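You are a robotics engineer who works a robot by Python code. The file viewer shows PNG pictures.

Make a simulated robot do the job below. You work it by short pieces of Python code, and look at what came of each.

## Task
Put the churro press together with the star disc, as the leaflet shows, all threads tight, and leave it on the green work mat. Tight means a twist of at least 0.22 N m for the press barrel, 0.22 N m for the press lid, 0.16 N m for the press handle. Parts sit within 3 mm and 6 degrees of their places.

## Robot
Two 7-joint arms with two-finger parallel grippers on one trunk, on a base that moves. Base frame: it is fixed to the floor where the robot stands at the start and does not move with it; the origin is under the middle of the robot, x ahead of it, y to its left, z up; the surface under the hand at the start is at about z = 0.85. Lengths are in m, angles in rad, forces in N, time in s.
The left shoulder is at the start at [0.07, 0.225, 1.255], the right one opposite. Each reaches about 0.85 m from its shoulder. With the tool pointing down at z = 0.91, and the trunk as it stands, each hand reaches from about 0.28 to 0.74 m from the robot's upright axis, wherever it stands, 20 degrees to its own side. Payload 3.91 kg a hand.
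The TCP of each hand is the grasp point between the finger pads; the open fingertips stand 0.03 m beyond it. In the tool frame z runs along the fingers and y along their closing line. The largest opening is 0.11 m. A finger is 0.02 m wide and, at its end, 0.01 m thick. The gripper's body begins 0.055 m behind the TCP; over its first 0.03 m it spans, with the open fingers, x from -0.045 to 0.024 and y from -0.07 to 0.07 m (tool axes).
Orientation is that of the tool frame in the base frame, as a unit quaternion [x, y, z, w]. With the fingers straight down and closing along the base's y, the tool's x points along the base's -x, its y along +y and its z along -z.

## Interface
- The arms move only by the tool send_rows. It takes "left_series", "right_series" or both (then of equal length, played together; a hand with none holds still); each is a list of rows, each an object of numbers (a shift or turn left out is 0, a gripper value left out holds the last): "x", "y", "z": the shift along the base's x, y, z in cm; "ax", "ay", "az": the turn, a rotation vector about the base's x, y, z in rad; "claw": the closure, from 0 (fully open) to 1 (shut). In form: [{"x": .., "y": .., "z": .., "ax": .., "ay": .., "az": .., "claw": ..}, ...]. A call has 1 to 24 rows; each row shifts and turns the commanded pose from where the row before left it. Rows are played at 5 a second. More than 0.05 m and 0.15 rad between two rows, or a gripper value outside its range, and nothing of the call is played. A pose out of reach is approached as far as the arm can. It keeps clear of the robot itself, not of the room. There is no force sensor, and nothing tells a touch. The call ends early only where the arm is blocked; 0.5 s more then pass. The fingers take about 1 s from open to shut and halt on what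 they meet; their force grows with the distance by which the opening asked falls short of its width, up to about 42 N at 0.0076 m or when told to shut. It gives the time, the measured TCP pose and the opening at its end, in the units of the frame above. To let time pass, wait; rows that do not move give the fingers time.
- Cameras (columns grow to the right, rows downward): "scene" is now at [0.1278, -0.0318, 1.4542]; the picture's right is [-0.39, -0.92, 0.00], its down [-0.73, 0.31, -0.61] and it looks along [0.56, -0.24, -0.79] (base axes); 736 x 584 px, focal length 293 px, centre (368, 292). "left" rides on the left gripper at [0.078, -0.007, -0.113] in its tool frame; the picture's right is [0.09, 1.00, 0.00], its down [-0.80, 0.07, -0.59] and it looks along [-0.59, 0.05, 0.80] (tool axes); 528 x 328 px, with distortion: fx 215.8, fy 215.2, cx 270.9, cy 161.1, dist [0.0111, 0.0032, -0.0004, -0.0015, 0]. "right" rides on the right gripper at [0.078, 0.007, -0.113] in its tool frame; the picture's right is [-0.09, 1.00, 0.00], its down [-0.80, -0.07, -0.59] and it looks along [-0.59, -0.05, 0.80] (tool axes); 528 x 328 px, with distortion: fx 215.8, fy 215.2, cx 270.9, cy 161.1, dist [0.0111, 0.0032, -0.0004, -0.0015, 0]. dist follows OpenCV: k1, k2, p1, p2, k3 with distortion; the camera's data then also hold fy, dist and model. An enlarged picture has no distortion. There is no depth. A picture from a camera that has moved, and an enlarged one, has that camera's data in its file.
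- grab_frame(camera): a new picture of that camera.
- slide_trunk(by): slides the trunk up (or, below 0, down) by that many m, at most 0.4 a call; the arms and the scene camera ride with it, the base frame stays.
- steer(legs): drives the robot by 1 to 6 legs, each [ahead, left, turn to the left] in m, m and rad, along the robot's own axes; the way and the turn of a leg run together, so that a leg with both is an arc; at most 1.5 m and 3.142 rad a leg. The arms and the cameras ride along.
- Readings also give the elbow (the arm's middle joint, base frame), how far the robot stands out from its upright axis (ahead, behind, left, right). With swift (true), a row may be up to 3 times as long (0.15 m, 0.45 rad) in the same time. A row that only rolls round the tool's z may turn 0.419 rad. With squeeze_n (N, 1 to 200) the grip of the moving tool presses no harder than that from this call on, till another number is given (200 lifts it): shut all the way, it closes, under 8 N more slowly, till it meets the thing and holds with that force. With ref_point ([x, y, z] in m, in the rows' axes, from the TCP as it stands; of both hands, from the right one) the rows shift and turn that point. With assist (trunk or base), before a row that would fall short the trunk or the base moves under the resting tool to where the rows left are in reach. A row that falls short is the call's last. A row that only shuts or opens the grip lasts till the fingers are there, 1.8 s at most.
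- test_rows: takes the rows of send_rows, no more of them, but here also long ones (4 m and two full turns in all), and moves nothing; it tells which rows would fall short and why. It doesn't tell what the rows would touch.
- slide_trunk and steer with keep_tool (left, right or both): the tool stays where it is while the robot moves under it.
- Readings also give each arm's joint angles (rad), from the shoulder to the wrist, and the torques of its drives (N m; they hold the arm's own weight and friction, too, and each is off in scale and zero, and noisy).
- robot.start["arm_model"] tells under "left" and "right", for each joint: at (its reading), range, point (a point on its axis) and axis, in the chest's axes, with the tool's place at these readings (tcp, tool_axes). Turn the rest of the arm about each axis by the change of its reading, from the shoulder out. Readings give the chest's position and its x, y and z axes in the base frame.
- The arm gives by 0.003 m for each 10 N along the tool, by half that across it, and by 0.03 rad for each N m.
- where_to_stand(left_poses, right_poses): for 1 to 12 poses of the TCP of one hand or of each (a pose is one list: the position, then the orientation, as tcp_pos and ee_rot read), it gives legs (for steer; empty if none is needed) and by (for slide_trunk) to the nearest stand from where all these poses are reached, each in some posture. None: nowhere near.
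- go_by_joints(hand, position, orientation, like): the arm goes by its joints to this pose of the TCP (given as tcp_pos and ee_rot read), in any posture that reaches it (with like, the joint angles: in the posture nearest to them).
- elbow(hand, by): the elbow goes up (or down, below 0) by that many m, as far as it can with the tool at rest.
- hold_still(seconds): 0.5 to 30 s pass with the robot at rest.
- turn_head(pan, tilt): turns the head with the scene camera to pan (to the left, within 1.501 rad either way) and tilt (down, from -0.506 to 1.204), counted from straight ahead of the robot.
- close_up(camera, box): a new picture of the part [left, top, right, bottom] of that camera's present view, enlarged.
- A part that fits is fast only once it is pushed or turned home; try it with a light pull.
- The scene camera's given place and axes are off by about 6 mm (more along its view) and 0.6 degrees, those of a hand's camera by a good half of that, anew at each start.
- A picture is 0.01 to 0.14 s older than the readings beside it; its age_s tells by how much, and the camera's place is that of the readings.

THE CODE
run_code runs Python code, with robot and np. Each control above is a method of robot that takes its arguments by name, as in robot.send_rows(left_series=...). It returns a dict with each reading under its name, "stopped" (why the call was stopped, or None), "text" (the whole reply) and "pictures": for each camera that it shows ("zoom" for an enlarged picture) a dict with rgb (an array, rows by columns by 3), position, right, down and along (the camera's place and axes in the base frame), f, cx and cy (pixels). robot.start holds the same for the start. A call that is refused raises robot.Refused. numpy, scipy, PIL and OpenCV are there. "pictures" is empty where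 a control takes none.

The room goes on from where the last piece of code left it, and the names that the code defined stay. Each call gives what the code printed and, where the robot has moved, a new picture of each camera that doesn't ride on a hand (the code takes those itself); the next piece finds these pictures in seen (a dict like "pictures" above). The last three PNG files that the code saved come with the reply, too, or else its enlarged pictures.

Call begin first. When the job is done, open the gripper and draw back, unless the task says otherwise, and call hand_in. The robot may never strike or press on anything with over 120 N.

Request:
begin()

```text
The code runs in /workdir/runs/start0.
clock: 0.0
left_tcp_pos: [0.4727, 0.1018, 1.1873]
left_ee_rot: [0.0, 1.0, 0.0, 0.0]
left_width: 0.1099
left_joint angles: [2.349, 0.41, -1.972, 1.669, -1.461, 0.691, 2.721]
left_joint torques: [14.53, 2.12, 5.56, -5.45, -0.11, -0.01, -0.55]
left_elbow: [0.2774, 0.3267, 1.4497]
right_tcp_pos: [0.3829, -0.2242, 1.1091]
right_ee_rot: [0.0, 1.0, 0.0, -0.001]
right_width: 0.1101
right_joint angles: [-0.492, 2.311, 0.752, 2.234, -1.223, 0.555, 2.784]
right_joint torques: [9.86, 4.84, 6.56, -4.87, -0.04, 0.09, -0.1]
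right_elbow: [0.1809, -0.4372, 1.4354]
trunk travel left (down, up): [-0.75, 0.19]
robot x, y, heading: [0.0023, 0.0022, -0.0]
stands out: [0.524, 0.265, 0.4, 0.515]
chest position: [0.0032, -0.0012, 1.2552]
chest axes: [[1.0, 0.0, -0.0037], [0.0, 1.0, 0.0007], [0.0037, -0.0007, 1.0]]
head pan, tilt: [-0.403, 0.908]
at 0 s; pictures: scene
```

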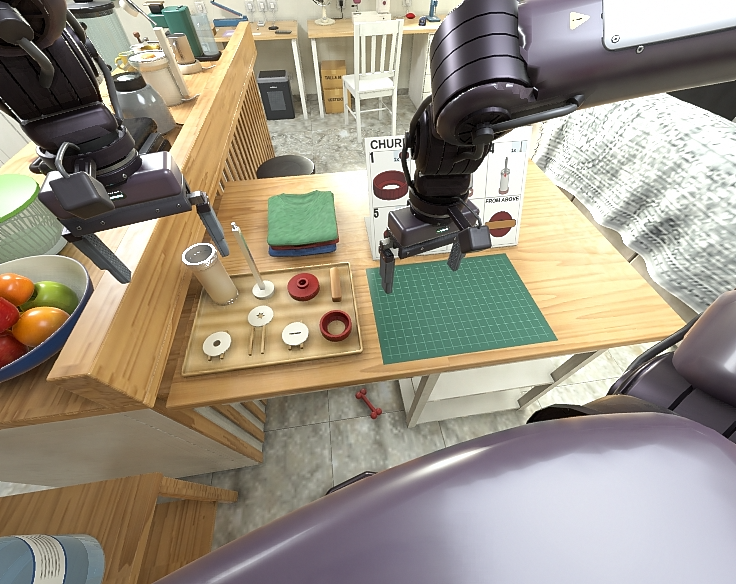

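```python
from PIL import Image
import json
print({k:(v if k not in('pictures',) else list(v)) for k,v in robot.start.items()})
def save(p,name,scale=1):
    im=Image.fromarray(p['rgb'])
    if scale!=1: im=im.resize((int(im.width*scale),int(im.height*scale)),Image.LANCZOS)
    im.save(name)
r=robot.close_up(camera='scene',box=[170,210,380,385]); save(r['pictures']['zoom'],'z1.png')
print({k:v for k,v in r['pictures']['zoom'].items() if k!='rgb'})
r=robot.grab_frame(camera='right'); save(r['pictures']['right'],'r.png',2)
print({k:v for k,v in r['pictures']['right'].items() if k!='rgb'})
r=robot.grab_frame(camera='left'); save(r['pictures']['left'],'l.png',2)
```

```text
{'stopped': None, 'text': 'clock: 0.0\nleft_tcp_pos: [0.4727, 0.1018, 1.1873]\nleft_ee_rot: [0.0, 1.0, 0.0, 0.0]\nleft_width: 0.1099\nleft_joint angles: [2.349, 0.41, -1.972, 1.669, -1.461, 0.691, 2.721]\nleft_joint torques: [14.53, 2.12, 5.56, -5.45, -0.11, -0.01, -0.55]\nleft_elbow: [0.2774, 0.3267, 1.4497]\nright_tcp_pos: [0.3829, -0.2242, 1.1091]\nright_ee_rot: [0.0, 1.0, 0.0, -0.001]\nright_width: 0.1101\nright_joint angles: [-0.492, 2.311, 0.752, 2.234, -1.223, 0.555, 2.784]\nright_joint torques: [9.86, 4.84, 6.56, -4.87, -0.04, 0.09, -0.1]\nright_elbow: [0.1809, -0.4372, 1.4354]\ntrunk travel left (down, up): [-0.75, 0.19]\nrobot x, y, heading: [0.0023, 0.0022, -0.0]\nstands out: [0.524, 0.265, 0.4, 0.515]\nchest position: [0.0032, -0.0012, 1.2552]\nchest axes: [[1.0, 0.0, -0.0037], [0.0, 1.0, 0.0007], [0.0037, -0.0007, 1.0]]\nhead pan, tilt: [-0.403, 0.908]', 'clock': 0.0, 'left_tcp_pos': [0.4727, 0.1018, 1.1873], 'left_ee_rot': [0.0, 1.0, 0.0, 0.0], 'left_width': 0.1099, 'left_joint angles': [2.349, 0.41, -1.972, 1.669, -1.461, 0.691, 2.721], 'left_joint torques': [14.53, 2.12, 5.56, -5.45, -0.11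, -0.01, -0.55], 'left_elbow': [0.2774, 0.3267, 1.4497], 'right_tcp_pos': [0.3829, -0.2242, 1.1091], 'right_ee_rot': [0.0, 1.0, 0.0, -0.001], 'right_width': 0.1101, 'right_joint angles': [-0.492, 2.311, 0.752, 2.234, -1.223, 0.555, 2.784], 'right_joint torques': [9.86, 4.84, 6.56, -4.87, -0.04, 0.09, -0.1], 'right_elbow': [0.1809, -0.4372, 1.4354], 'trunk travel left (down, up)': [-0.75, 0.19], 'robot x, y, heading': [0.0023, 0.0022, -0.0], 'stands out': [0.524, 0.265, 0.4, 0.515], 'chest position': [0.0032, -0.0012, 1.2552], 'chest axes': [[1.0, 0.0, -0.0037], [0.0, 1.0, 0.0007], [0.0037, -0.0007, 1.0]], 'head pan, tilt': [-0.403, 0.908], 'pictures': ['scene', 'right', 'left'], 'arm_model': {'left': {'at': [2.34956, 0.40945, -1.97205, 1.66801, -1.46136, 0.6908, 2.72132], 'range': [[-1.15192, 2.96706], [-0.40143, 2.56563], [-2.56563, 2.56563], [0.03491, 2.51327], [-1.46608, 1.46608], [-2.00713, 2.00713], [-3.00197, 3.00197]], 'point': [[0.0654, 0.1559, 0.0003], [0.0654, 0.2259, 0.0003], [0.1239, 0.2617, 0.0585], [0.2712, 0.3286, 0.1938], [0.4191, 0.0843, 0.1837], [0.4631, 0.1038, 0.1262], [0.4635, 0.1037, 0.0712]], 'axis': [[0.0, -1.0, 0.0007], [-0.705, 0.0005, 0.7092], [-0.6506, -0.3986, -0.6464], [0.5387, 0.3577, -0.7628], [-0.6994, -0.3148, -0.6416], [-0.408, 0.913, -0.0033], [-0.0066, 0.0006, 1.0]], 'slides': [False, False, False, False, False, False, False], 'tcp': [0.4643, 0.1036, -0.0638], 'tool_axes': [[-1.0, 0.0001, -0.0066], [0.0001, 1.0, -0.0006], [0.0066, -0.0006, -1.0]]}, 'right': {'at': [-0.49271, 2.31029, 0.75224, 2.23472, -1.22417, 0.55449, 2.7838], 'range': [[-1.15192, 2.96706], [-0.40143, 2.56563], [-2.56563, 2.56563], [0.03491, 2.51327], [-1.46608, 1.46608], [-2.00713, 2.00713], [-3.00197, 3.00197]], 'point': [[0.0654, -0.1541, 0.0005], [0.0654, -0.2241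, 0.0006], [0.0939, -0.2906, 0.0542], [0.178, -0.4364, 0.1813], [0.3362, -0.2093, 0.1103], [0.3736, -0.2233, 0.0468], [0.3739, -0.2233, -0.0082]], 'axis': [[0.0, -1.0, 0.0007], [-0.8828, 0.0003, 0.4698], [0.3166, -0.7384, 0.5954], [-0.3498, 0.4926, 0.7969], [0.7926, -0.2978, 0.532], [0.3508, 0.9364, 0.0015], [0.0066, -0.0009, -1.0]], 'slides': [False, False, False, False, False, False, False], 'tcp': [0.3748, -0.2234, -0.1432], 'tool_axes': [[-1.0, 0.0007, -0.0066], [0.0007, 1.0, -0.0009], [0.0066, -0.0009, -1.0]]}}}
{'position': array([ 0.1278, -0.0318,  1.4542]), 'right': array([-3.915e-01, -9.202e-01,  8.000e-04]), 'down': array([-0.7274,  0.309 , -0.6127]), 'along': array([ 0.5635, -0.2405, -0.7903]), 'f': 978.2, 'cx': 678.4, 'cy': 273.6, 'age_s': 0.016}
{'position': array([ 0.3058, -0.2188,  1.2212]), 'right': array([0.0889, 0.9961, 0.0015]), 'down': array([ 0.8025, -0.0725,  0.5922]), 'along': array([ 0.5899, -0.0514, -0.8058]), 'f': 215.8, 'cx': 270.9, 'cy': 161.1, 'fy': 215.2, 'dist': array([ 0.0111,  0.0032, -0.0004, -0.0015,  0.    ]), 'model': 'radial', 'age_s': 0.037}
at 0 s; pictures: z1.png, r.png, l.png
```

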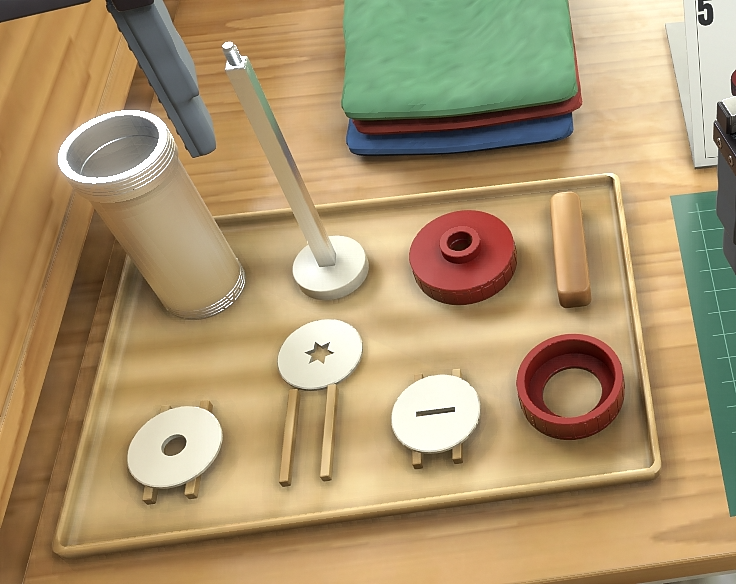

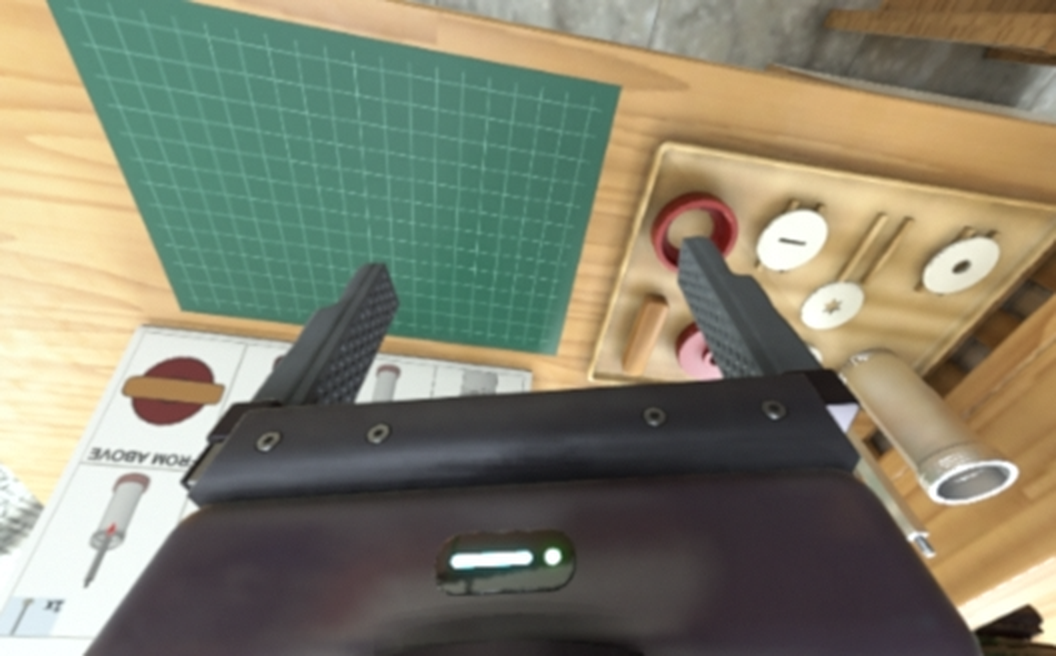

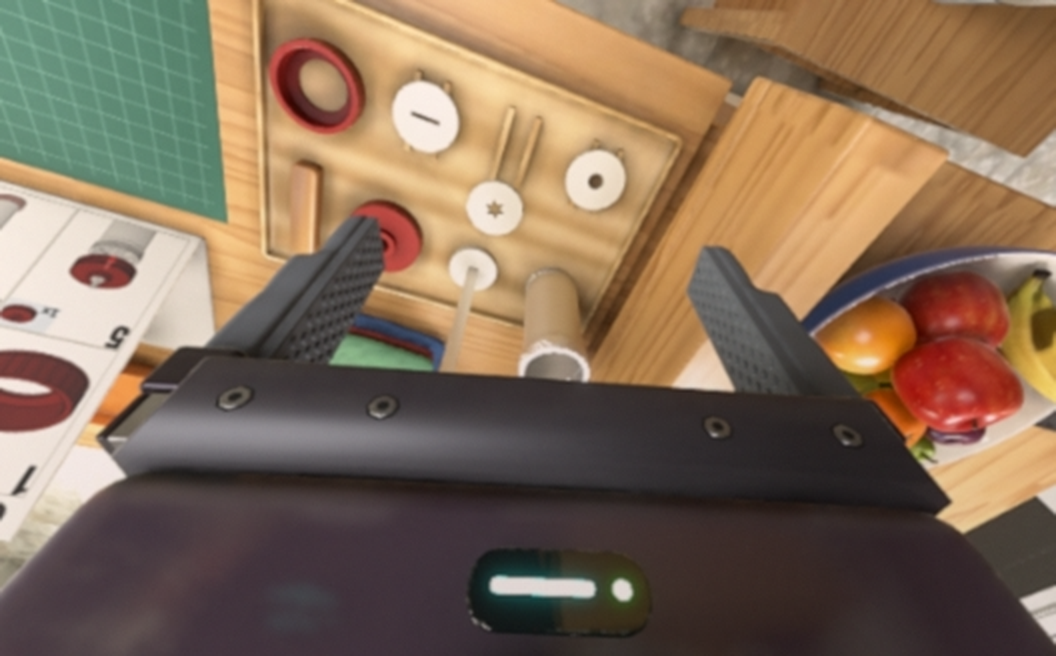

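```python
from scipy.spatial.transform import Rotation as R
import cv2, time
S={'last':robot.start}
def upd(r):
    if 'left_tcp_pos' in r: S['last']=r
    return r
def pose(h):
    r=S['last']; return np.array(r[h+'_tcp_pos']), R.from_quat(r[h+'_ee_rot'])
def brief(r):
    print('t',r.get('clock'),'stopped',r.get('stopped'))
    for h in ('left','right'):
        print(h,r[h+'_tcp_pos'],r[h+'_ee_rot'],'w',r[h+'_width'],'q',r[h+'_joint angles'])
def rows_for(dp,dR,step=0.04,astep=0.13,claw=None,nmin=1):
    rv=dR.as_rotvec() if isinstance(dR,R) else np.array(dR,float)
    n=max(nmin,int(np.ceil(np.linalg.norm(dp)/step)),int(np.ceil(np.linalg.norm(rv)/astep)))
    rows=[]
    for i in range(n):
        d={'x':float(dp[0]*100/n),'y':float(dp[1]*100/n),'z':float(dp[2]*100/n),'ax':float(rv[0]/n),'ay':float(rv[1]/n),'az':float(rv[2]/n)}
        if claw is not None: d['claw']=claw
        rows.append(d)
    return rows
r=upd(robot.test_rows(right_series=rows_for([-0.05,-0.25,0.0],[0,0,0])));print(r['text'])
```

```text
every row is in reach
at 0 s; pictures: scene
```

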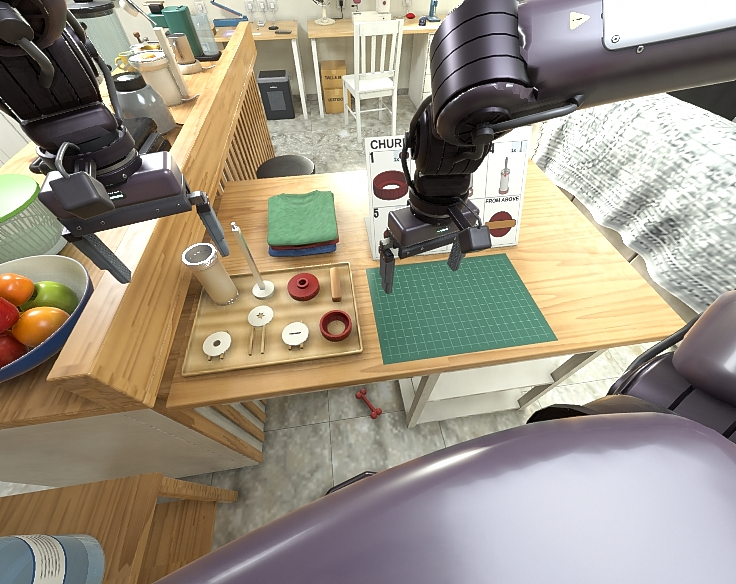

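```python
r=upd(robot.send_rows(right_series=rows_for([-0.07,-0.25,0.0],[0,0,0])));brief(r)
r=robot.close_up(camera='scene',box=[355,125,545,270]); save(r['pictures']['zoom'],'z1.png')
r=robot.close_up(camera='scene',box=[360,130,455,205]); save(r['pictures']['zoom'],'z2.png')
r=robot.close_up(camera='scene',box=[440,130,535,205]); save(r['pictures']['zoom'],'z3.png')
```

```text
t 2.5 stopped None
left [0.4734, 0.1014, 1.1874] [0.0, 1.0, 0.001, -0.001] w 0.1099 q [2.351, 0.407, -1.974, 1.662, -1.464, 0.695, 2.714]
right [0.3133, -0.4728, 1.1078] [0.001, 1.0, 0.001, -0.001] w 0.1101 q [0.354, 2.285, -0.445, 2.101, -1.203, 0.562, 1.922]
at 2 s; pictures: scene, z1.png, z2.png, z3.png
```

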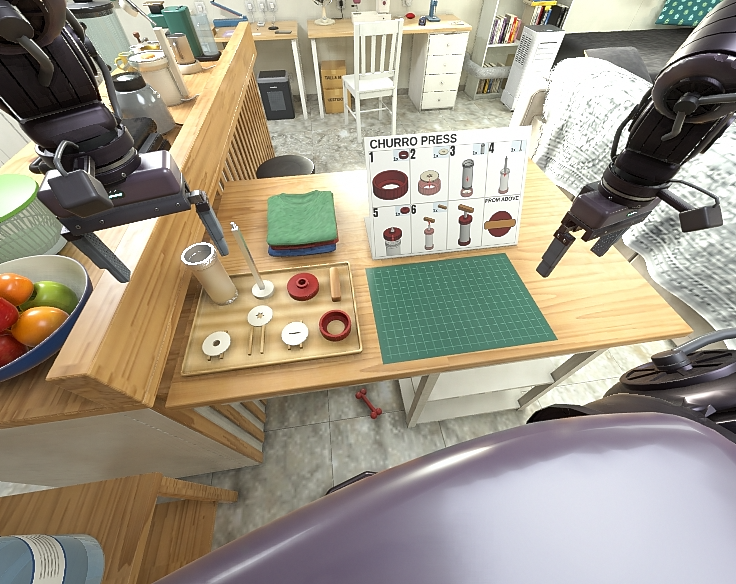

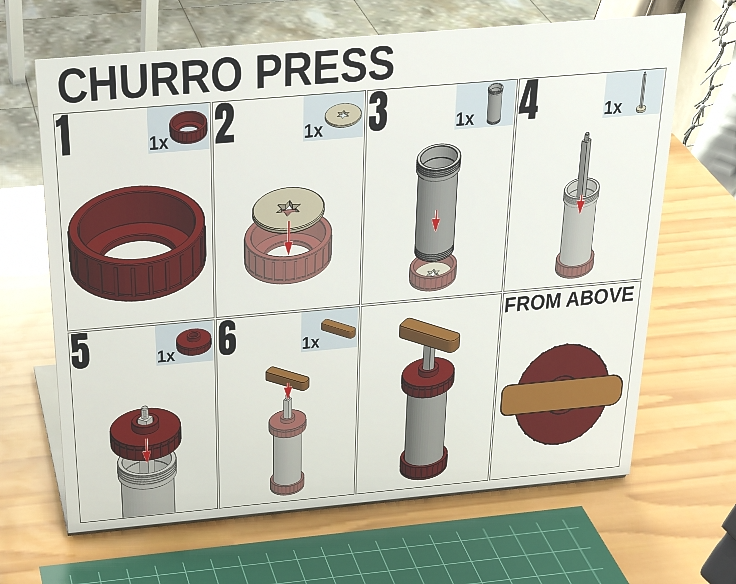

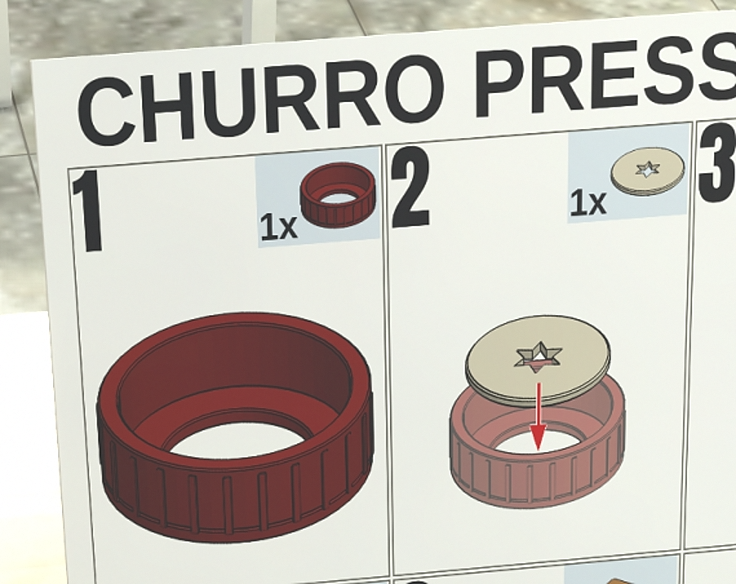

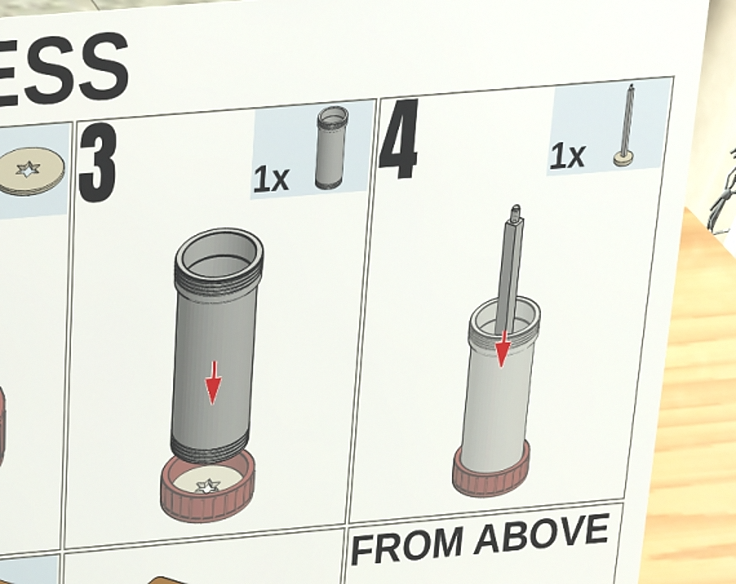

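```python
r=robot.close_up(camera='scene',box=[365,195,450,262]); save(r['pictures']['zoom'],'z1.png')
r=robot.close_up(camera='scene',box=[440,190,525,257]); save(r['pictures']['zoom'],'z2.png')
r=robot.close_up(camera='scene',box=[240,260,365,360]); save(r['pictures']['zoom'],'z3.png')
```

```text
at 2 s; pictures: z1.png, z2.png, z3.png
```

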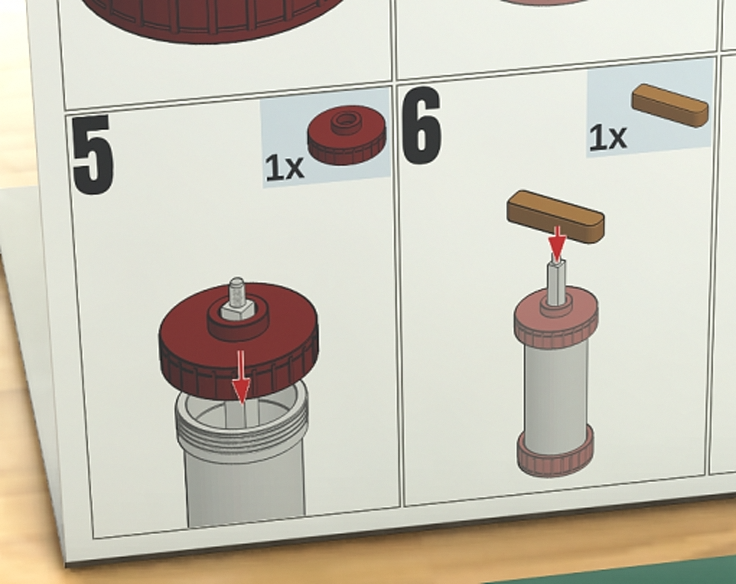

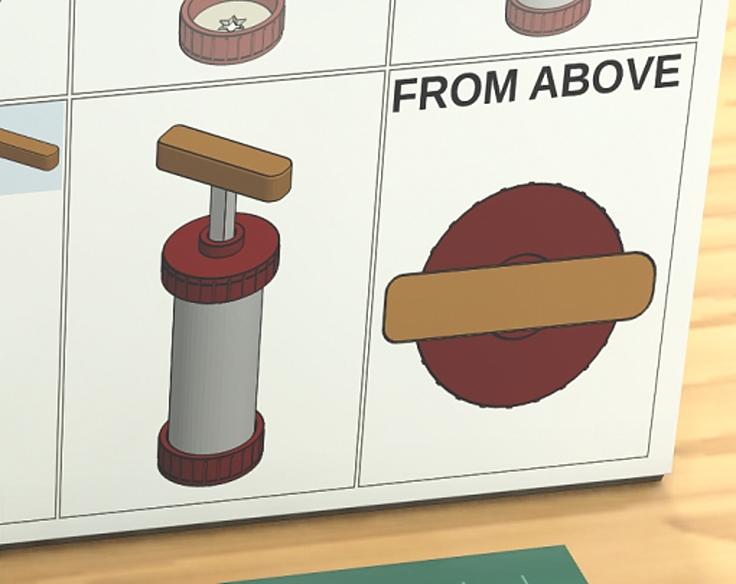

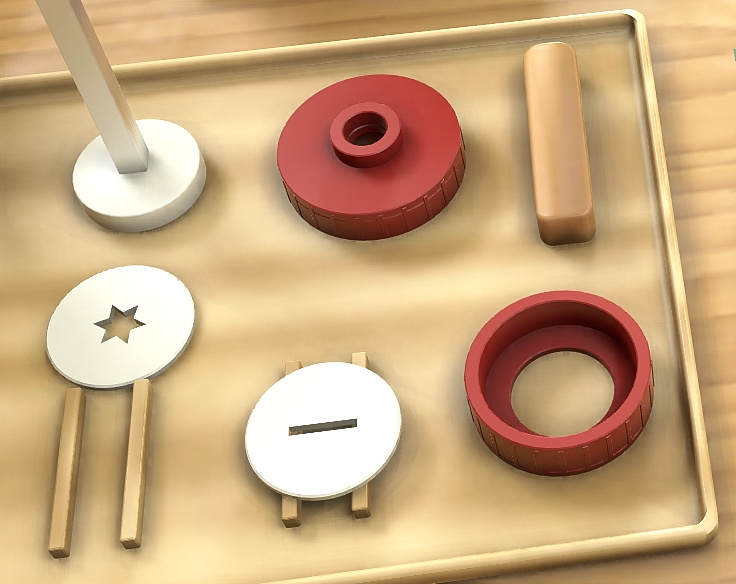

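```python
def ray(p,u,v):
    f=p['f']; fy=p.get('fy',f)
    if 'dist' in p and p['dist'] is not None:
        K=np.array([[f,0,p['cx']],[0,fy,p['cy']],[0,0,1]])
        x,y=cv2.undistortPoints(np.array([[[u,v]]],float),K,np.array(p['dist'],float))[0,0]
    else: x,y=(u-p['cx'])/f,(v-p['cy'])/fy
    d=np.array(p['right'])*x+np.array(p['down'])*y+np.array(p['along'])
    return np.array(p['position']),d/np.linalg.norm(d)
def onz(p,u,v,z):
    o,d=ray(p,u,v); return o+d*(z-o[2])/d[2]
def tri(rs):
    A=np.zeros((3,3));b=np.zeros(3)
    for o,d in rs:
        M=np.eye(3)-np.outer(d,d);A+=M;b+=M@o
    x=np.linalg.solve(A,b)
    return x,[np.linalg.norm(np.cross(x-o,d)) for o,d in rs]
def proj(p,X):
    X=np.atleast_2d(X)-np.array(p['position'])
    M=np.array([p['right'],p['down'],p['along']]); c=X@M.T
    f=p['f']; fy=p.get('fy',f)
    K=np.array([[f,0,p['cx']],[0,fy,p['cy']],[0,0,1]])
    d=np.array(p['dist'],float) if 'dist' in p else np.zeros(5)
    return cv2.projectPoints(c,np.zeros(3),np.zeros(3),K,d)[0][:,0]
np.set_printoptions(precision=4,suppress=True)
sc=robot.start['pictures']['scene']; L=robot.start['pictures']['left']; Rr=robot.start['pictures']['right']
pts={'star':((260,315.5),(247,104),(416.5,152.5)),'slot':((294.7,333),(212.5,59),(396,120.5)),'hole':((216.5,343),(297.5,90.5),(481,133.5)),
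'rodtip':((234,222.5),None,(463,275)),'barreltop':((200,254),(277,183),(486,241)),'ringtop':((335.5,323),(158,43),(347,116)),'matcorner_farleft':((366,268.5),(113,110),(278,176))}
for k,(a,b,c) in pts.items():
    rs=[ray(sc,*a)]+([ray(L,*b)] if b else [])+[ray(Rr,*c)]
    print(k,*tri(rs))
for uv in [(366,268.5),(505,253.5),(557,339),(384,364),(167,407),(692,334),(182,375),(363,351),(352,262)]:
    print(uv,onz(sc,*uv,0.85))
```

```text
star [0.5793 0.0568 0.8584] [np.float64(0.0075261390813874725), np.float64(0.006150841474261528), np.float64(0.003005118895692377)]
slot [ 0.4952 -0.0083  0.8679] [np.float64(0.006214450527572902), np.float64(0.006987878740370866), np.float64(0.002514888198058865)]
hole [0.5399 0.1585 0.8645] [np.float64(0.006694045005054541), np.float64(0.006972505317951017), np.float64(0.003149449498890418)]
rodtip [0.6628 0.0338 1.0673] [np.float64(0.008200781385925771), np.float64(0.008200781385925806)]
barreltop [0.6779 0.1274 0.9987] [np.float64(0.009960343636342638), np.float64(0.008732662020383433), np.float64(0.0021100937594038444)]
ringtop [ 0.4761 -0.0997  0.8768] [np.float64(0.008610150681802844), np.float64(0.007696284741787302), np.float64(0.002895575936614673)]
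matcorner_farleft [ 0.6177 -0.2318  0.8594] [np.float64(0.01032568476953428), np.float64(0.006185136097267798), np.float64(0.004305368249223349)]
(366, 268.5) [ 0.6369 -0.2429  0.85  ]
(505, 253.5) [ 0.5332 -0.6375  0.85  ]
(557, 339) [ 0.2601 -0.5654  0.85  ]
(384, 364) [ 0.3612 -0.1698  0.85  ]
(167, 407) [0.448  0.2681 0.85  ]
(692, 334) [ 0.146  -0.8676  0.85  ]
(182, 375) [0.5075 0.2382 0.85  ]
(363, 351) [ 0.408  -0.1393  0.85  ]
(352, 262) [ 0.6753 -0.2161  0.85  ]
at 2 s; pictures: none, as the robot has not moved
```

```python
r=upd(robot.turn_head(pan=-1.45,tilt=1.15)); 
save(robot.grab_frame(camera='scene')['pictures']['scene'],'a.png')
r=upd(robot.turn_head(pan=1.0,tilt=1.0)); 
save(robot.grab_frame(camera='scene')['pictures']['scene'],'b.png')
r=upd(robot.turn_head(pan=-0.2,tilt=0.95)); 
save(robot.grab_frame(camera='right')['pictures']['right'],'c.png',2)
print(r['text'])
```

```text
clock: 8.6
left_tcp_pos: [0.4735, 0.1018, 1.1873]
left_ee_rot: [0.0, 1.0, 0.001, -0.001]
left_width: 0.1099
left_joint angles: [2.351, 0.407, -1.974, 1.662, -1.464, 0.695, 2.714]
left_joint torques: [14.65, 2.06, 5.66, -5.0, -0.15, -0.02, -0.6]
left_elbow: [0.2783, 0.3226, 1.4465]
right_tcp_pos: [0.3134, -0.4725, 1.1079]
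right_ee_rot: [0.0, 1.0, 0.001, -0.001]
right_width: 0.1101
right_joint angles: [0.354, 2.285, -0.443, 2.101, -1.203, 0.564, 1.922]
right_joint torques: [4.01, 11.36, 6.61, -4.7, -0.04, 0.08, -0.13]
right_elbow: [0.0234, -0.4558, 1.4385]
trunk travel left (down, up): [-0.75, 0.19]
robot x, y, heading: [0.0023, 0.0022, -0.0]
stands out: [0.525, 0.265, 0.398, 0.543]
chest position: [0.0045, -0.0017, 1.2525]
chest axes: [[1.0, 0.0, -0.0031], [0.0, 1.0, 0.0014], [0.0031, -0.0014, 1.0]]
head pan, tilt: [-0.201, 0.949]
at 9 s; pictures: scene, a.png, b.png, c.png
```

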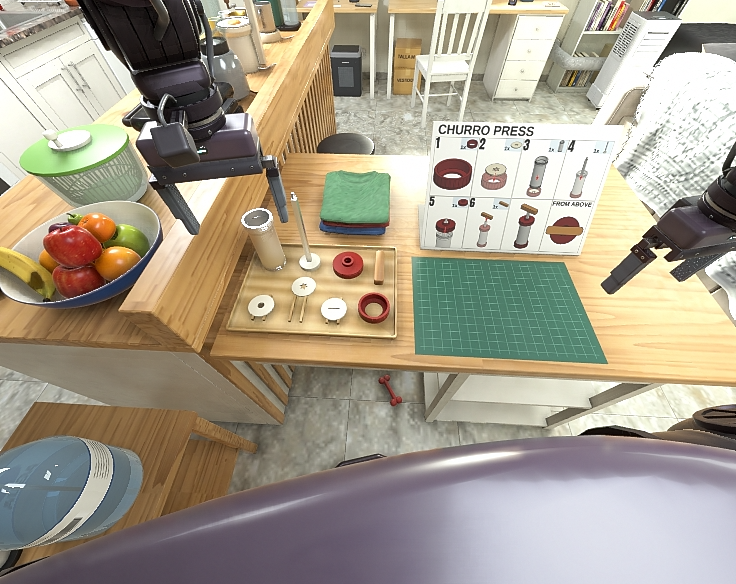

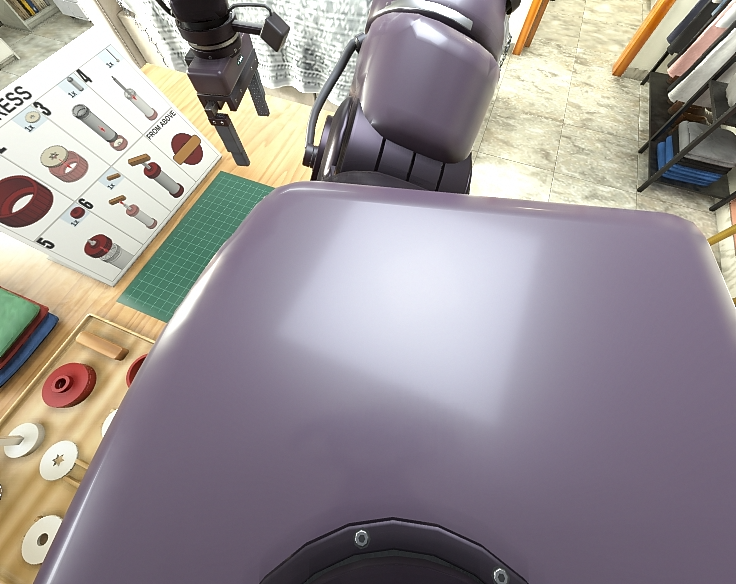

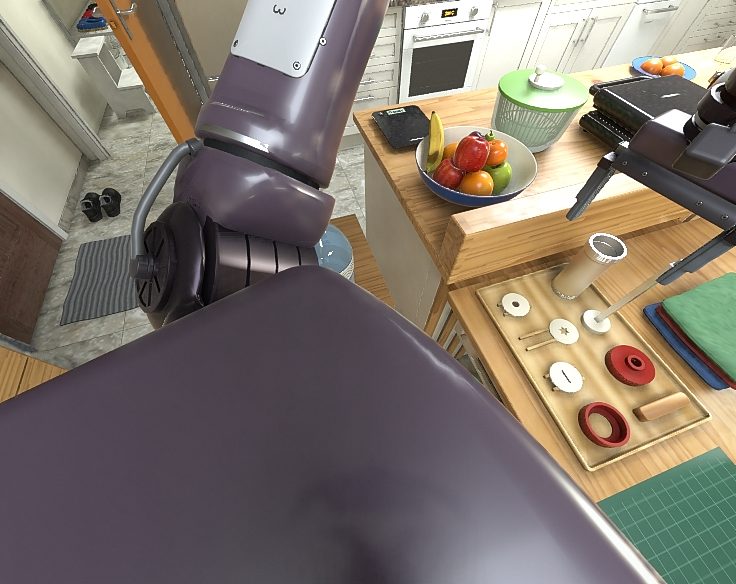

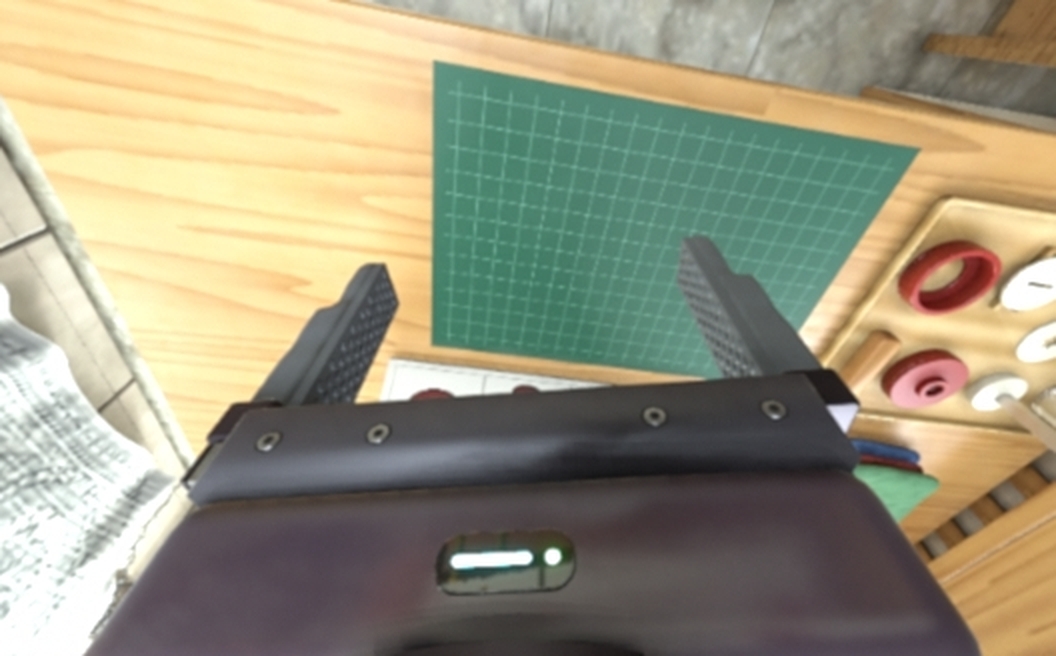

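```python
r=upd(robot.steer(legs=[[-0.015,-0.15,0],[0,0,-0.26]])); print(r['text'])
r=upd(robot.turn_head(pan=0.0,tilt=0.95)); 
```

```text
clock: 11.6
left_tcp_pos: [0.4699, -0.1701, 1.188]
left_ee_rot: [0.127, 0.992, 0.002, 0.0]
left_width: 0.1099
left_joint angles: [2.351, 0.408, -1.974, 1.662, -1.464, 0.695, 2.714]
left_joint torques: [14.56, 1.99, 5.47, -5.65, -0.1, -0.12, -0.57]
left_elbow: [0.3372, 0.0993, 1.4471]
right_tcp_pos: [0.1695, -0.6856, 1.1075]
right_ee_rot: [0.128, 0.992, 0.001, -0.001]
right_width: 0.1101
right_joint angles: [0.354, 2.285, -0.443, 2.101, -1.203, 0.564, 1.922]
right_joint torques: [3.6, 11.54, 7.05, -4.93, -0.05, 0.08, -0.1]
right_elbow: [-0.1089, -0.5951, 1.4359]
trunk travel left (down, up): [-0.749, 0.191]
robot x, y, heading: [-0.0141, -0.1488, -0.25]
stands out: [0.524, 0.265, 0.399, 0.542]
chest position: [-0.0114, -0.1513, 1.2543]
chest axes: [[0.9676, -0.2525, -0.0029], [0.2525, 0.9676, 0.0013], [0.0025, -0.002, 1.0]]
head pan, tilt: [-0.201, 0.949]
at 13 s; pictures: scene
```

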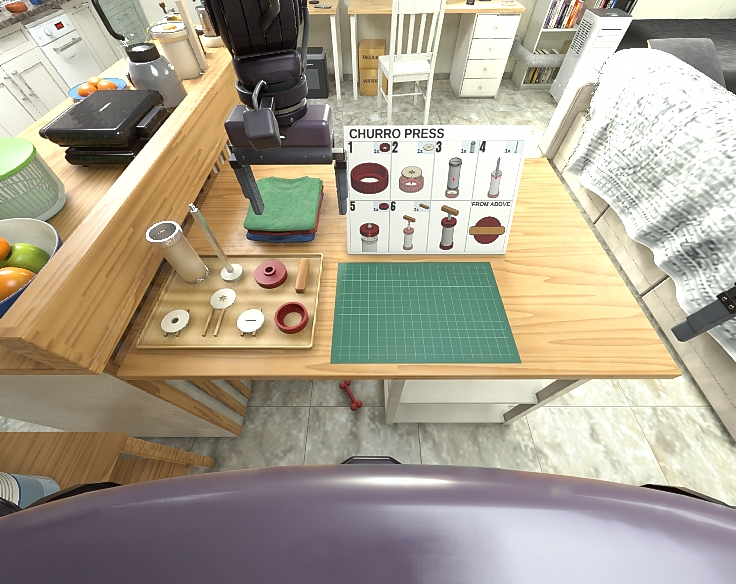

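```python
H0=-0.25; B0=np.array([-0.0141,-0.1488,0])
Rz=lambda a:R.from_rotvec([0,0,a])
def W(a,l,z): return B0+Rz(H0).apply([a,l,z])
def Wi(p): return Rz(-H0).apply(np.array(p)-B0)
def down(yaw): return Rz(H0+yaw)*R.from_rotvec([0,np.pi,0])
CMD={h:pose(h) for h in('left','right')}
def send(h,rows,**kw):
    r=None
    for i in range(0,len(rows),24):
        ch=rows[i:i+24]
        r=upd(robot.send_rows(**{h+'_series':ch},**kw))
        p,q=CMD[h]
        for d in ch:
            p=p+np.array([d.get('x',0),d.get('y',0),d.get('z',0)])/100
            q=R.from_rotvec([d.get('ax',0),d.get('ay',0),d.get('az',0)])*q
        CMD[h]=(p,q)
        if r['stopped'] or 'short' in r['text']:
            print('!!',r['stopped'],'|',r['text'][:400]); CMD[h]=pose(h); break
    return r
def err(h):
    p,q=pose(h); return (p-CMD[h][0])*1000,(q*CMD[h][1].inv()).as_rotvec()
def st(h):
    r=S['last'];p,q=pose(h);e=err(h)
    print(h,'t',r['clock'],'W',Wi(p),'err mm',e[0].round(1),'rot',e[1].round(3),'w',r[h+'_width'],'\n   q',r[h+'_joint angles'],'tau',r[h+'_joint torques'],'elb',Wi(r[h+'_elbow']).round(3))
def move(h,p=None,q=None,step=0.04,astep=0.13,claw=None,rv=None,test=False,**kw):
    p0,q0=CMD[h]
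    p=p0 if p is None else np.array(p); q=q0 if q is None else q
    rows=rows_for(p-p0,(q*q0.inv()) if rv is None else rv,step,astep,claw)
    if test:
        t=robot.test_rows(**{h+'_series':rows[:24]})['text']; print(t); return t
    return send(h,rows,**kw)
def shot(cam,box=None):
    if box is None: p=robot.grab_frame(camera=cam); pic=p['pictures'][cam]
    else: p=robot.close_up(camera=cam,box=[int(b) for b in box]); pic=p['pictures']['zoom']
    upd(p); pic=dict(pic); pic['cam']=cam
    if cam!='scene': pic['tcp']=pose(cam)
    return pic
move('left',W(0.50,-0.06,1.03),down(-0.3),test=True)
move('left',W(0.50,-0.06,1.03),down(-0.3)); st('left')
a=shot('left'); save(a,'a.png',2)
b=shot('left',[130,0,400,168]); save(b,'b.png'); print(b['rgb'].shape,{k:v for k,v in b.items() if k!='rgb'})
print(robot.grab_frame(camera='left')['text'])
```

```text
every row is in reach
left t 15.1 W [ 0.4998 -0.0575  1.0312] err mm [0.4 2.4 1.2] rot [-0.003  0.003  0.003] w 0.1099 
   q [2.033, -0.061, -2.075, 1.365, -1.129, 0.559, 2.714] tau [17.33, 5.04, 5.03, -4.74, -0.19, -0.08, -0.56] elb [0.342 0.188 1.377]
(328, 528, 3) {'position': array([ 0.3861, -0.2932,  1.1462]), 'right': array([ 0.4435,  0.8963, -0.0067]), 'down': array([ 0.723 , -0.3533,  0.5936]), 'along': array([ 0.5297, -0.2681, -0.8047]), 'f': 423.8, 'cx': 274.5, 'cy': 314.7, 'age_s': 0.033, 'cam': 'left', 'tcp': (array([ 0.4559, -0.3282,  1.0312]), Rotation.from_matrix(array([[-0.8542,  0.5199, -0.003 ],
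                            [ 0.5199,  0.8542, -0.0033],
                            [ 0.0008, -0.0044, -1.    ]])))}
taken
at 15 s; pictures: scene, a.png, b.png
```

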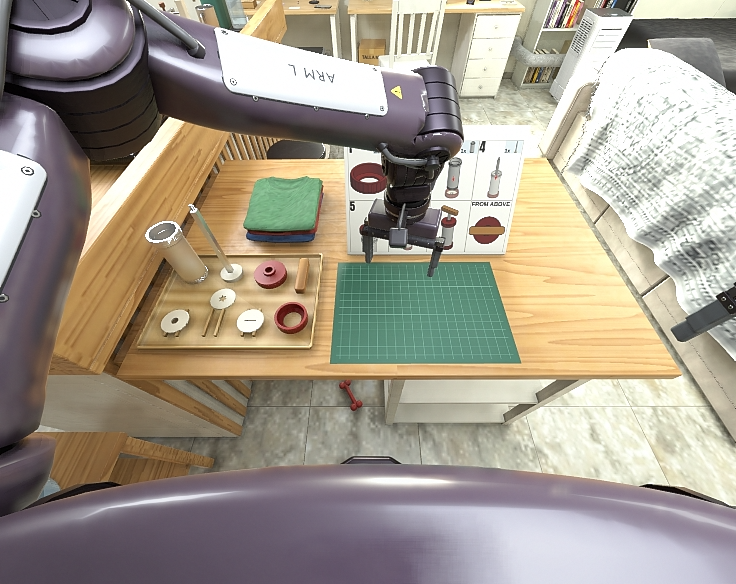

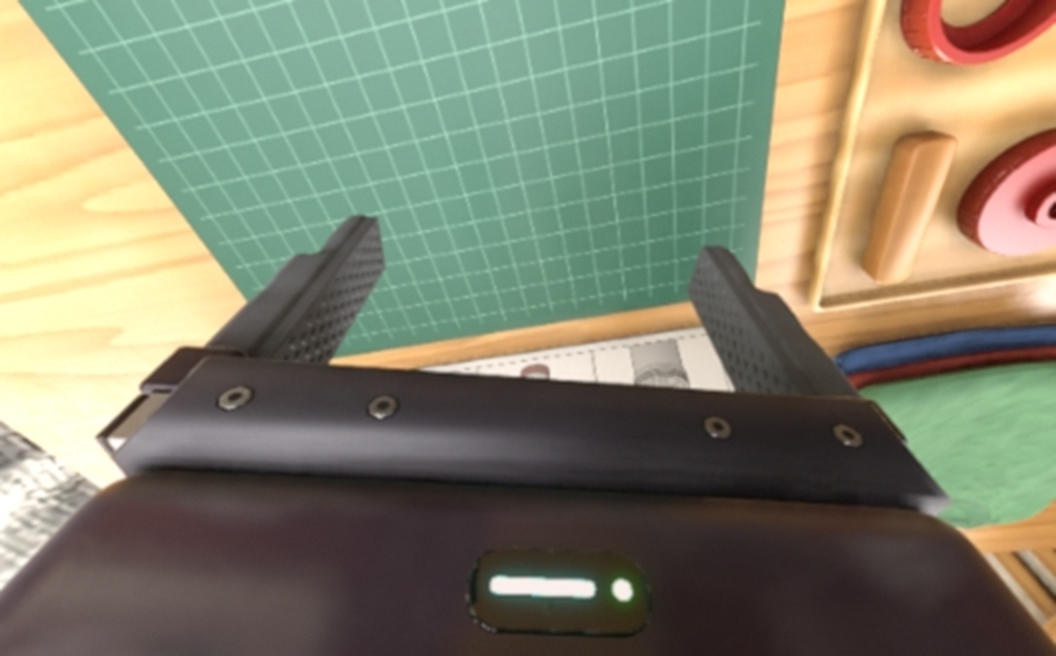

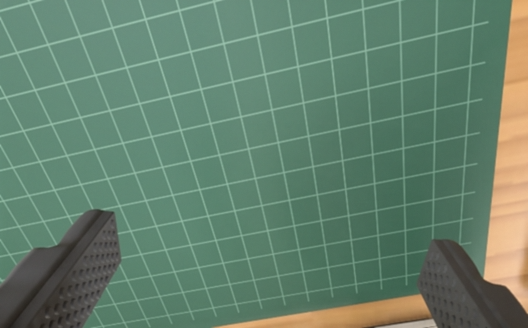

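```python
CAL={'left':[a],'right':[]}
BOX=[100,0,440,211]
CAL['left']=[shot('left',BOX)]
def tilt(yaw,tx=0,ty=0): return down(yaw)*R.from_rotvec([tx,ty,0])
seq=[(0.52,-0.04,0.93,-0.3,0,0),(0.50,-0.08,0.97,-1.0,0,0.2),(0.48,-0.04,0.93,-1.7,0,0),(0.47,-0.06,1.0,-2.4,0,0),(0.46,-0.04,0.93,-3.1,0,0),(0.46,-0.06,1.0,-3.8,0.15,0.15),(0.47,-0.02,0.93,-4.6,0,0),(0.46,-0.03,1.05,-3.1,0,0.25)]
for s in seq:
    move('left',W(*s[:3]),tilt(*s[3:])); st('left')
    CAL['left'].append(shot('left',BOX))
ims=[c['rgb'] for c in CAL['left']]
Image.fromarray(np.vstack([np.hstack(ims[i:i+3]) for i in (0,3,6)])).save('a.png')
```

```text
left t 16.3 W [ 0.5182 -0.0389  0.9312] err mm [-1.4  1.5  1.2] rot [-0.003  0.003  0.003] w 0.1099 
   q [1.785, -0.052, -2.115, 1.248, -1.094, 0.375, 2.611] tau [18.76, 3.62, 5.52, -3.58, -0.02, -0.16, -0.51] elb [0.366 0.191 1.305]
!! None | clock: 17.9
left_tcp_pos: [0.4511, -0.3434, 0.9635]
left_ee_rot: [0.546, 0.833, 0.05, -0.073]
left_width: 0.1099
left_joint angles: [1.888, -0.346, -2.274, 1.026, -1.178, 0.738, 2.004]
left_joint torques: [16.78, 4.77, 2.97, -5.68, -0.47, 0.07, -0.6]
left_elbow: [0.3399, -0.1283, 1.3261]
left hand out of reach, approached as far as the arm can: row 6 (row 6: the arm would meet the robot's body; sh
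left t 17.9 W [ 0.4989 -0.0735  0.9635] err mm [0. 0. 0.] rot [0. 0. 0.] w 0.1099 
   q [1.888, -0.346, -2.274, 1.026, -1.178, 0.738, 2.004] tau [16.78, 4.77, 2.97, -5.68, -0.47, 0.07, -0.6] elb [0.338 0.107 1.326]
left t 19.6 W [ 0.482  -0.0414  0.9325] err mm [ 1.6 -1.9  2.5] rot [ 0.001  0.003 -0.002] w 0.1099 
   q [1.909, -0.066, -2.218, 1.449, -0.935, 0.41, 1.414] tau [16.33, 3.15, 5.58, -3.68, -0.17, -0.18, -0.6] elb [0.358 0.189 1.338]
left t 21.4 W [ 0.4716 -0.0608  1.0056] err mm [ 1.4 -1.2  5.6] rot [ 0.     0.006 -0.003] w 0.1099 
   q [2.133, -0.115, -2.231, 1.52, -0.859, 0.592, 0.838] tau [15.33, 6.1, 4.26, -5.24, -0.24, -0.15, -0.5] elb [0.329 0.17  1.403]
left t 23.0 W [ 0.4629 -0.0399  0.9331] err mm [ 2.8 -0.6  3.1] rot [ 0.002  0.004 -0.002] w 0.1099 
   q [1.969, -0.08, -2.269, 1.546, -0.846, 0.412, 0.112] tau [16.91, 4.61, 4.83, -3.63, -0.07, -0.2, -0.5] elb [0.35  0.186 1.357]
left t 24.7 W [ 0.4622 -0.0604  1.0014] err mm [ 2.  -1.   1.4] rot [ 0.003  0.003 -0.003] w 0.1099 
   q [2.192, -0.133, -2.206, 1.682, -0.874, 0.34, -0.435] tau [15.08, 6.74, 4.48, -5.32, -0.35, -0.26, -0.5] elb [0.318 0.168 1.418]
left t 26.9 W [ 0.4718 -0.0214  0.9316] err mm [ 1.4 -1.8  1.6] rot [ 0.007  0.004 -0.005] w 0.1099 
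   q [1.972, -0.042, -2.295, 1.552, -0.84, 0.415, -1.428] tau [16.98, 4.33, 4.85, -4.13, -0.13, -0.09, -0.51] elb [0.352 0.196 1.358]
left t 29.8 W [ 0.4628 -0.028   1.0528] err mm [3.2 1.3 2.8] rot [-0.004  0.002 -0.   ] w 0.1099 
   q [2.063, 0.129, -1.909, 1.763, -1.232, 0.178, 0.099] tau [15.36, 3.93, 6.22, -4.34, -0.24, -0.35, -0.59] elb [0.336 0.241 1.39 ]
at 30 s; pictures: scene, a.png
```

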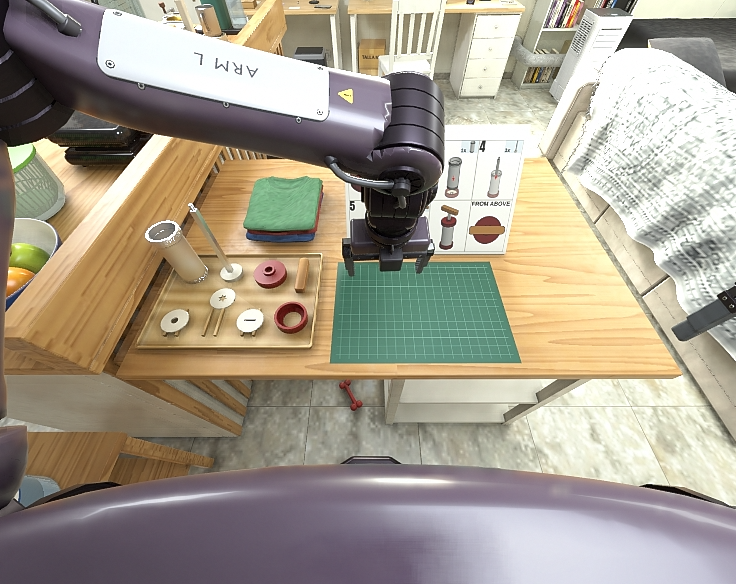

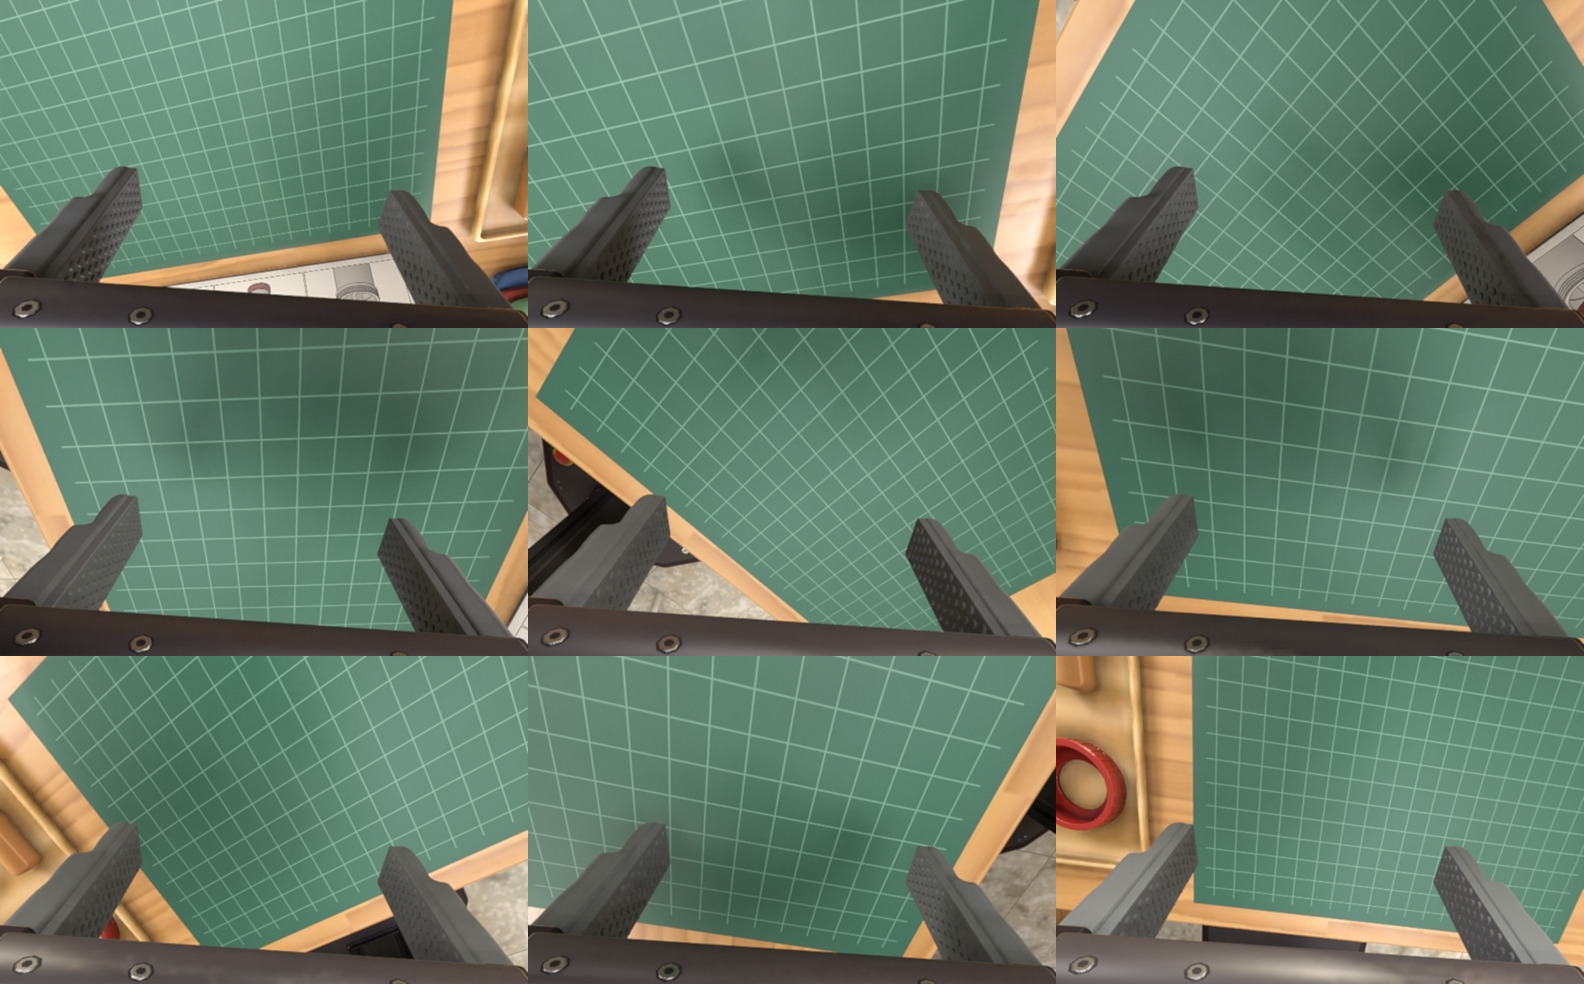

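```python
def rectify(p,z,a0,a1,l0,l1,res=0.0005):
    aa=np.arange(a1,a0,-res); ll=np.arange(l1,l0,-res)
    A,Lg=np.meshgrid(aa,ll,indexing='ij')
    P=B0+Rz(H0).apply(np.stack([A.ravel(),Lg.ravel(),np.full(A.size,z)],1))
    X=P-np.array(p['position']); M=np.array([p['right'],p['down'],p['along']]); c=X@M.T
    x=c[:,0]/c[:,2]; y=c[:,1]/c[:,2]
    if 'dist' in p:
        k1,k2,p1,p2,k3=p['dist']; r2=x*x+y*y; g=1+k1*r2+k2*r2*r2+k3*r2**3
        x,y=x*g+2*p1*x*y+p2*(r2+2*x*x),y*g+p1*(r2+2*y*y)+2*p2*x*y
    u=x*p['f']+p['cx']; v=y*p.get('fy',p['f'])+p['cy']; u[c[:,2]<=0]=-1e4
    return cv2.remap(p['rgb'],u.reshape(A.shape).astype('f4'),v.reshape(A.shape).astype('f4'),cv2.INTER_CUBIC)
ims=[rectify(c,0.853,0.33,0.68,-0.35,0.12,0.001) for c in CAL['left']]
Image.fromarray(np.vstack([np.hstack(ims[i:i+3]) for i in (0,3,6)])).save('a.png')
for c in CAL['left']:
    p,q=c['tcp']; print(q.inv().apply(c['position']-p), (q.inv()*R.from_matrix(np.array([c['right'],c['down'],c['along']]).T)).as_rotvec(),c['age_s'])
```

```text
[ 0.0779 -0.0069 -0.1149] [-0.5123 -0.4729  1.4284] 0.033
[ 0.0771 -0.0053 -0.1152] [-0.5135 -0.4681  1.4291] 0.017
[ 0.0782 -0.005  -0.1157] [-0.5114 -0.4699  1.4288] 0.017
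[ 0.0808 -0.0071 -0.1133] [-0.5128 -0.4675  1.4281] 0.034
[ 0.0783 -0.0072 -0.1139] [-0.5142 -0.4673  1.4286] 0.034
[ 0.0781 -0.0071 -0.1142] [-0.5134 -0.4696  1.4298] 0.035
[ 0.0781 -0.0077 -0.116 ] [-0.5121 -0.4715  1.4286] 0.018
[ 0.0777 -0.0079 -0.1153] [-0.5114 -0.4701  1.4266] 0.035
[ 0.0793 -0.0074 -0.1139] [-0.5124 -0.4696  1.4273] 0.019
at 30 s; pictures: a.png
```

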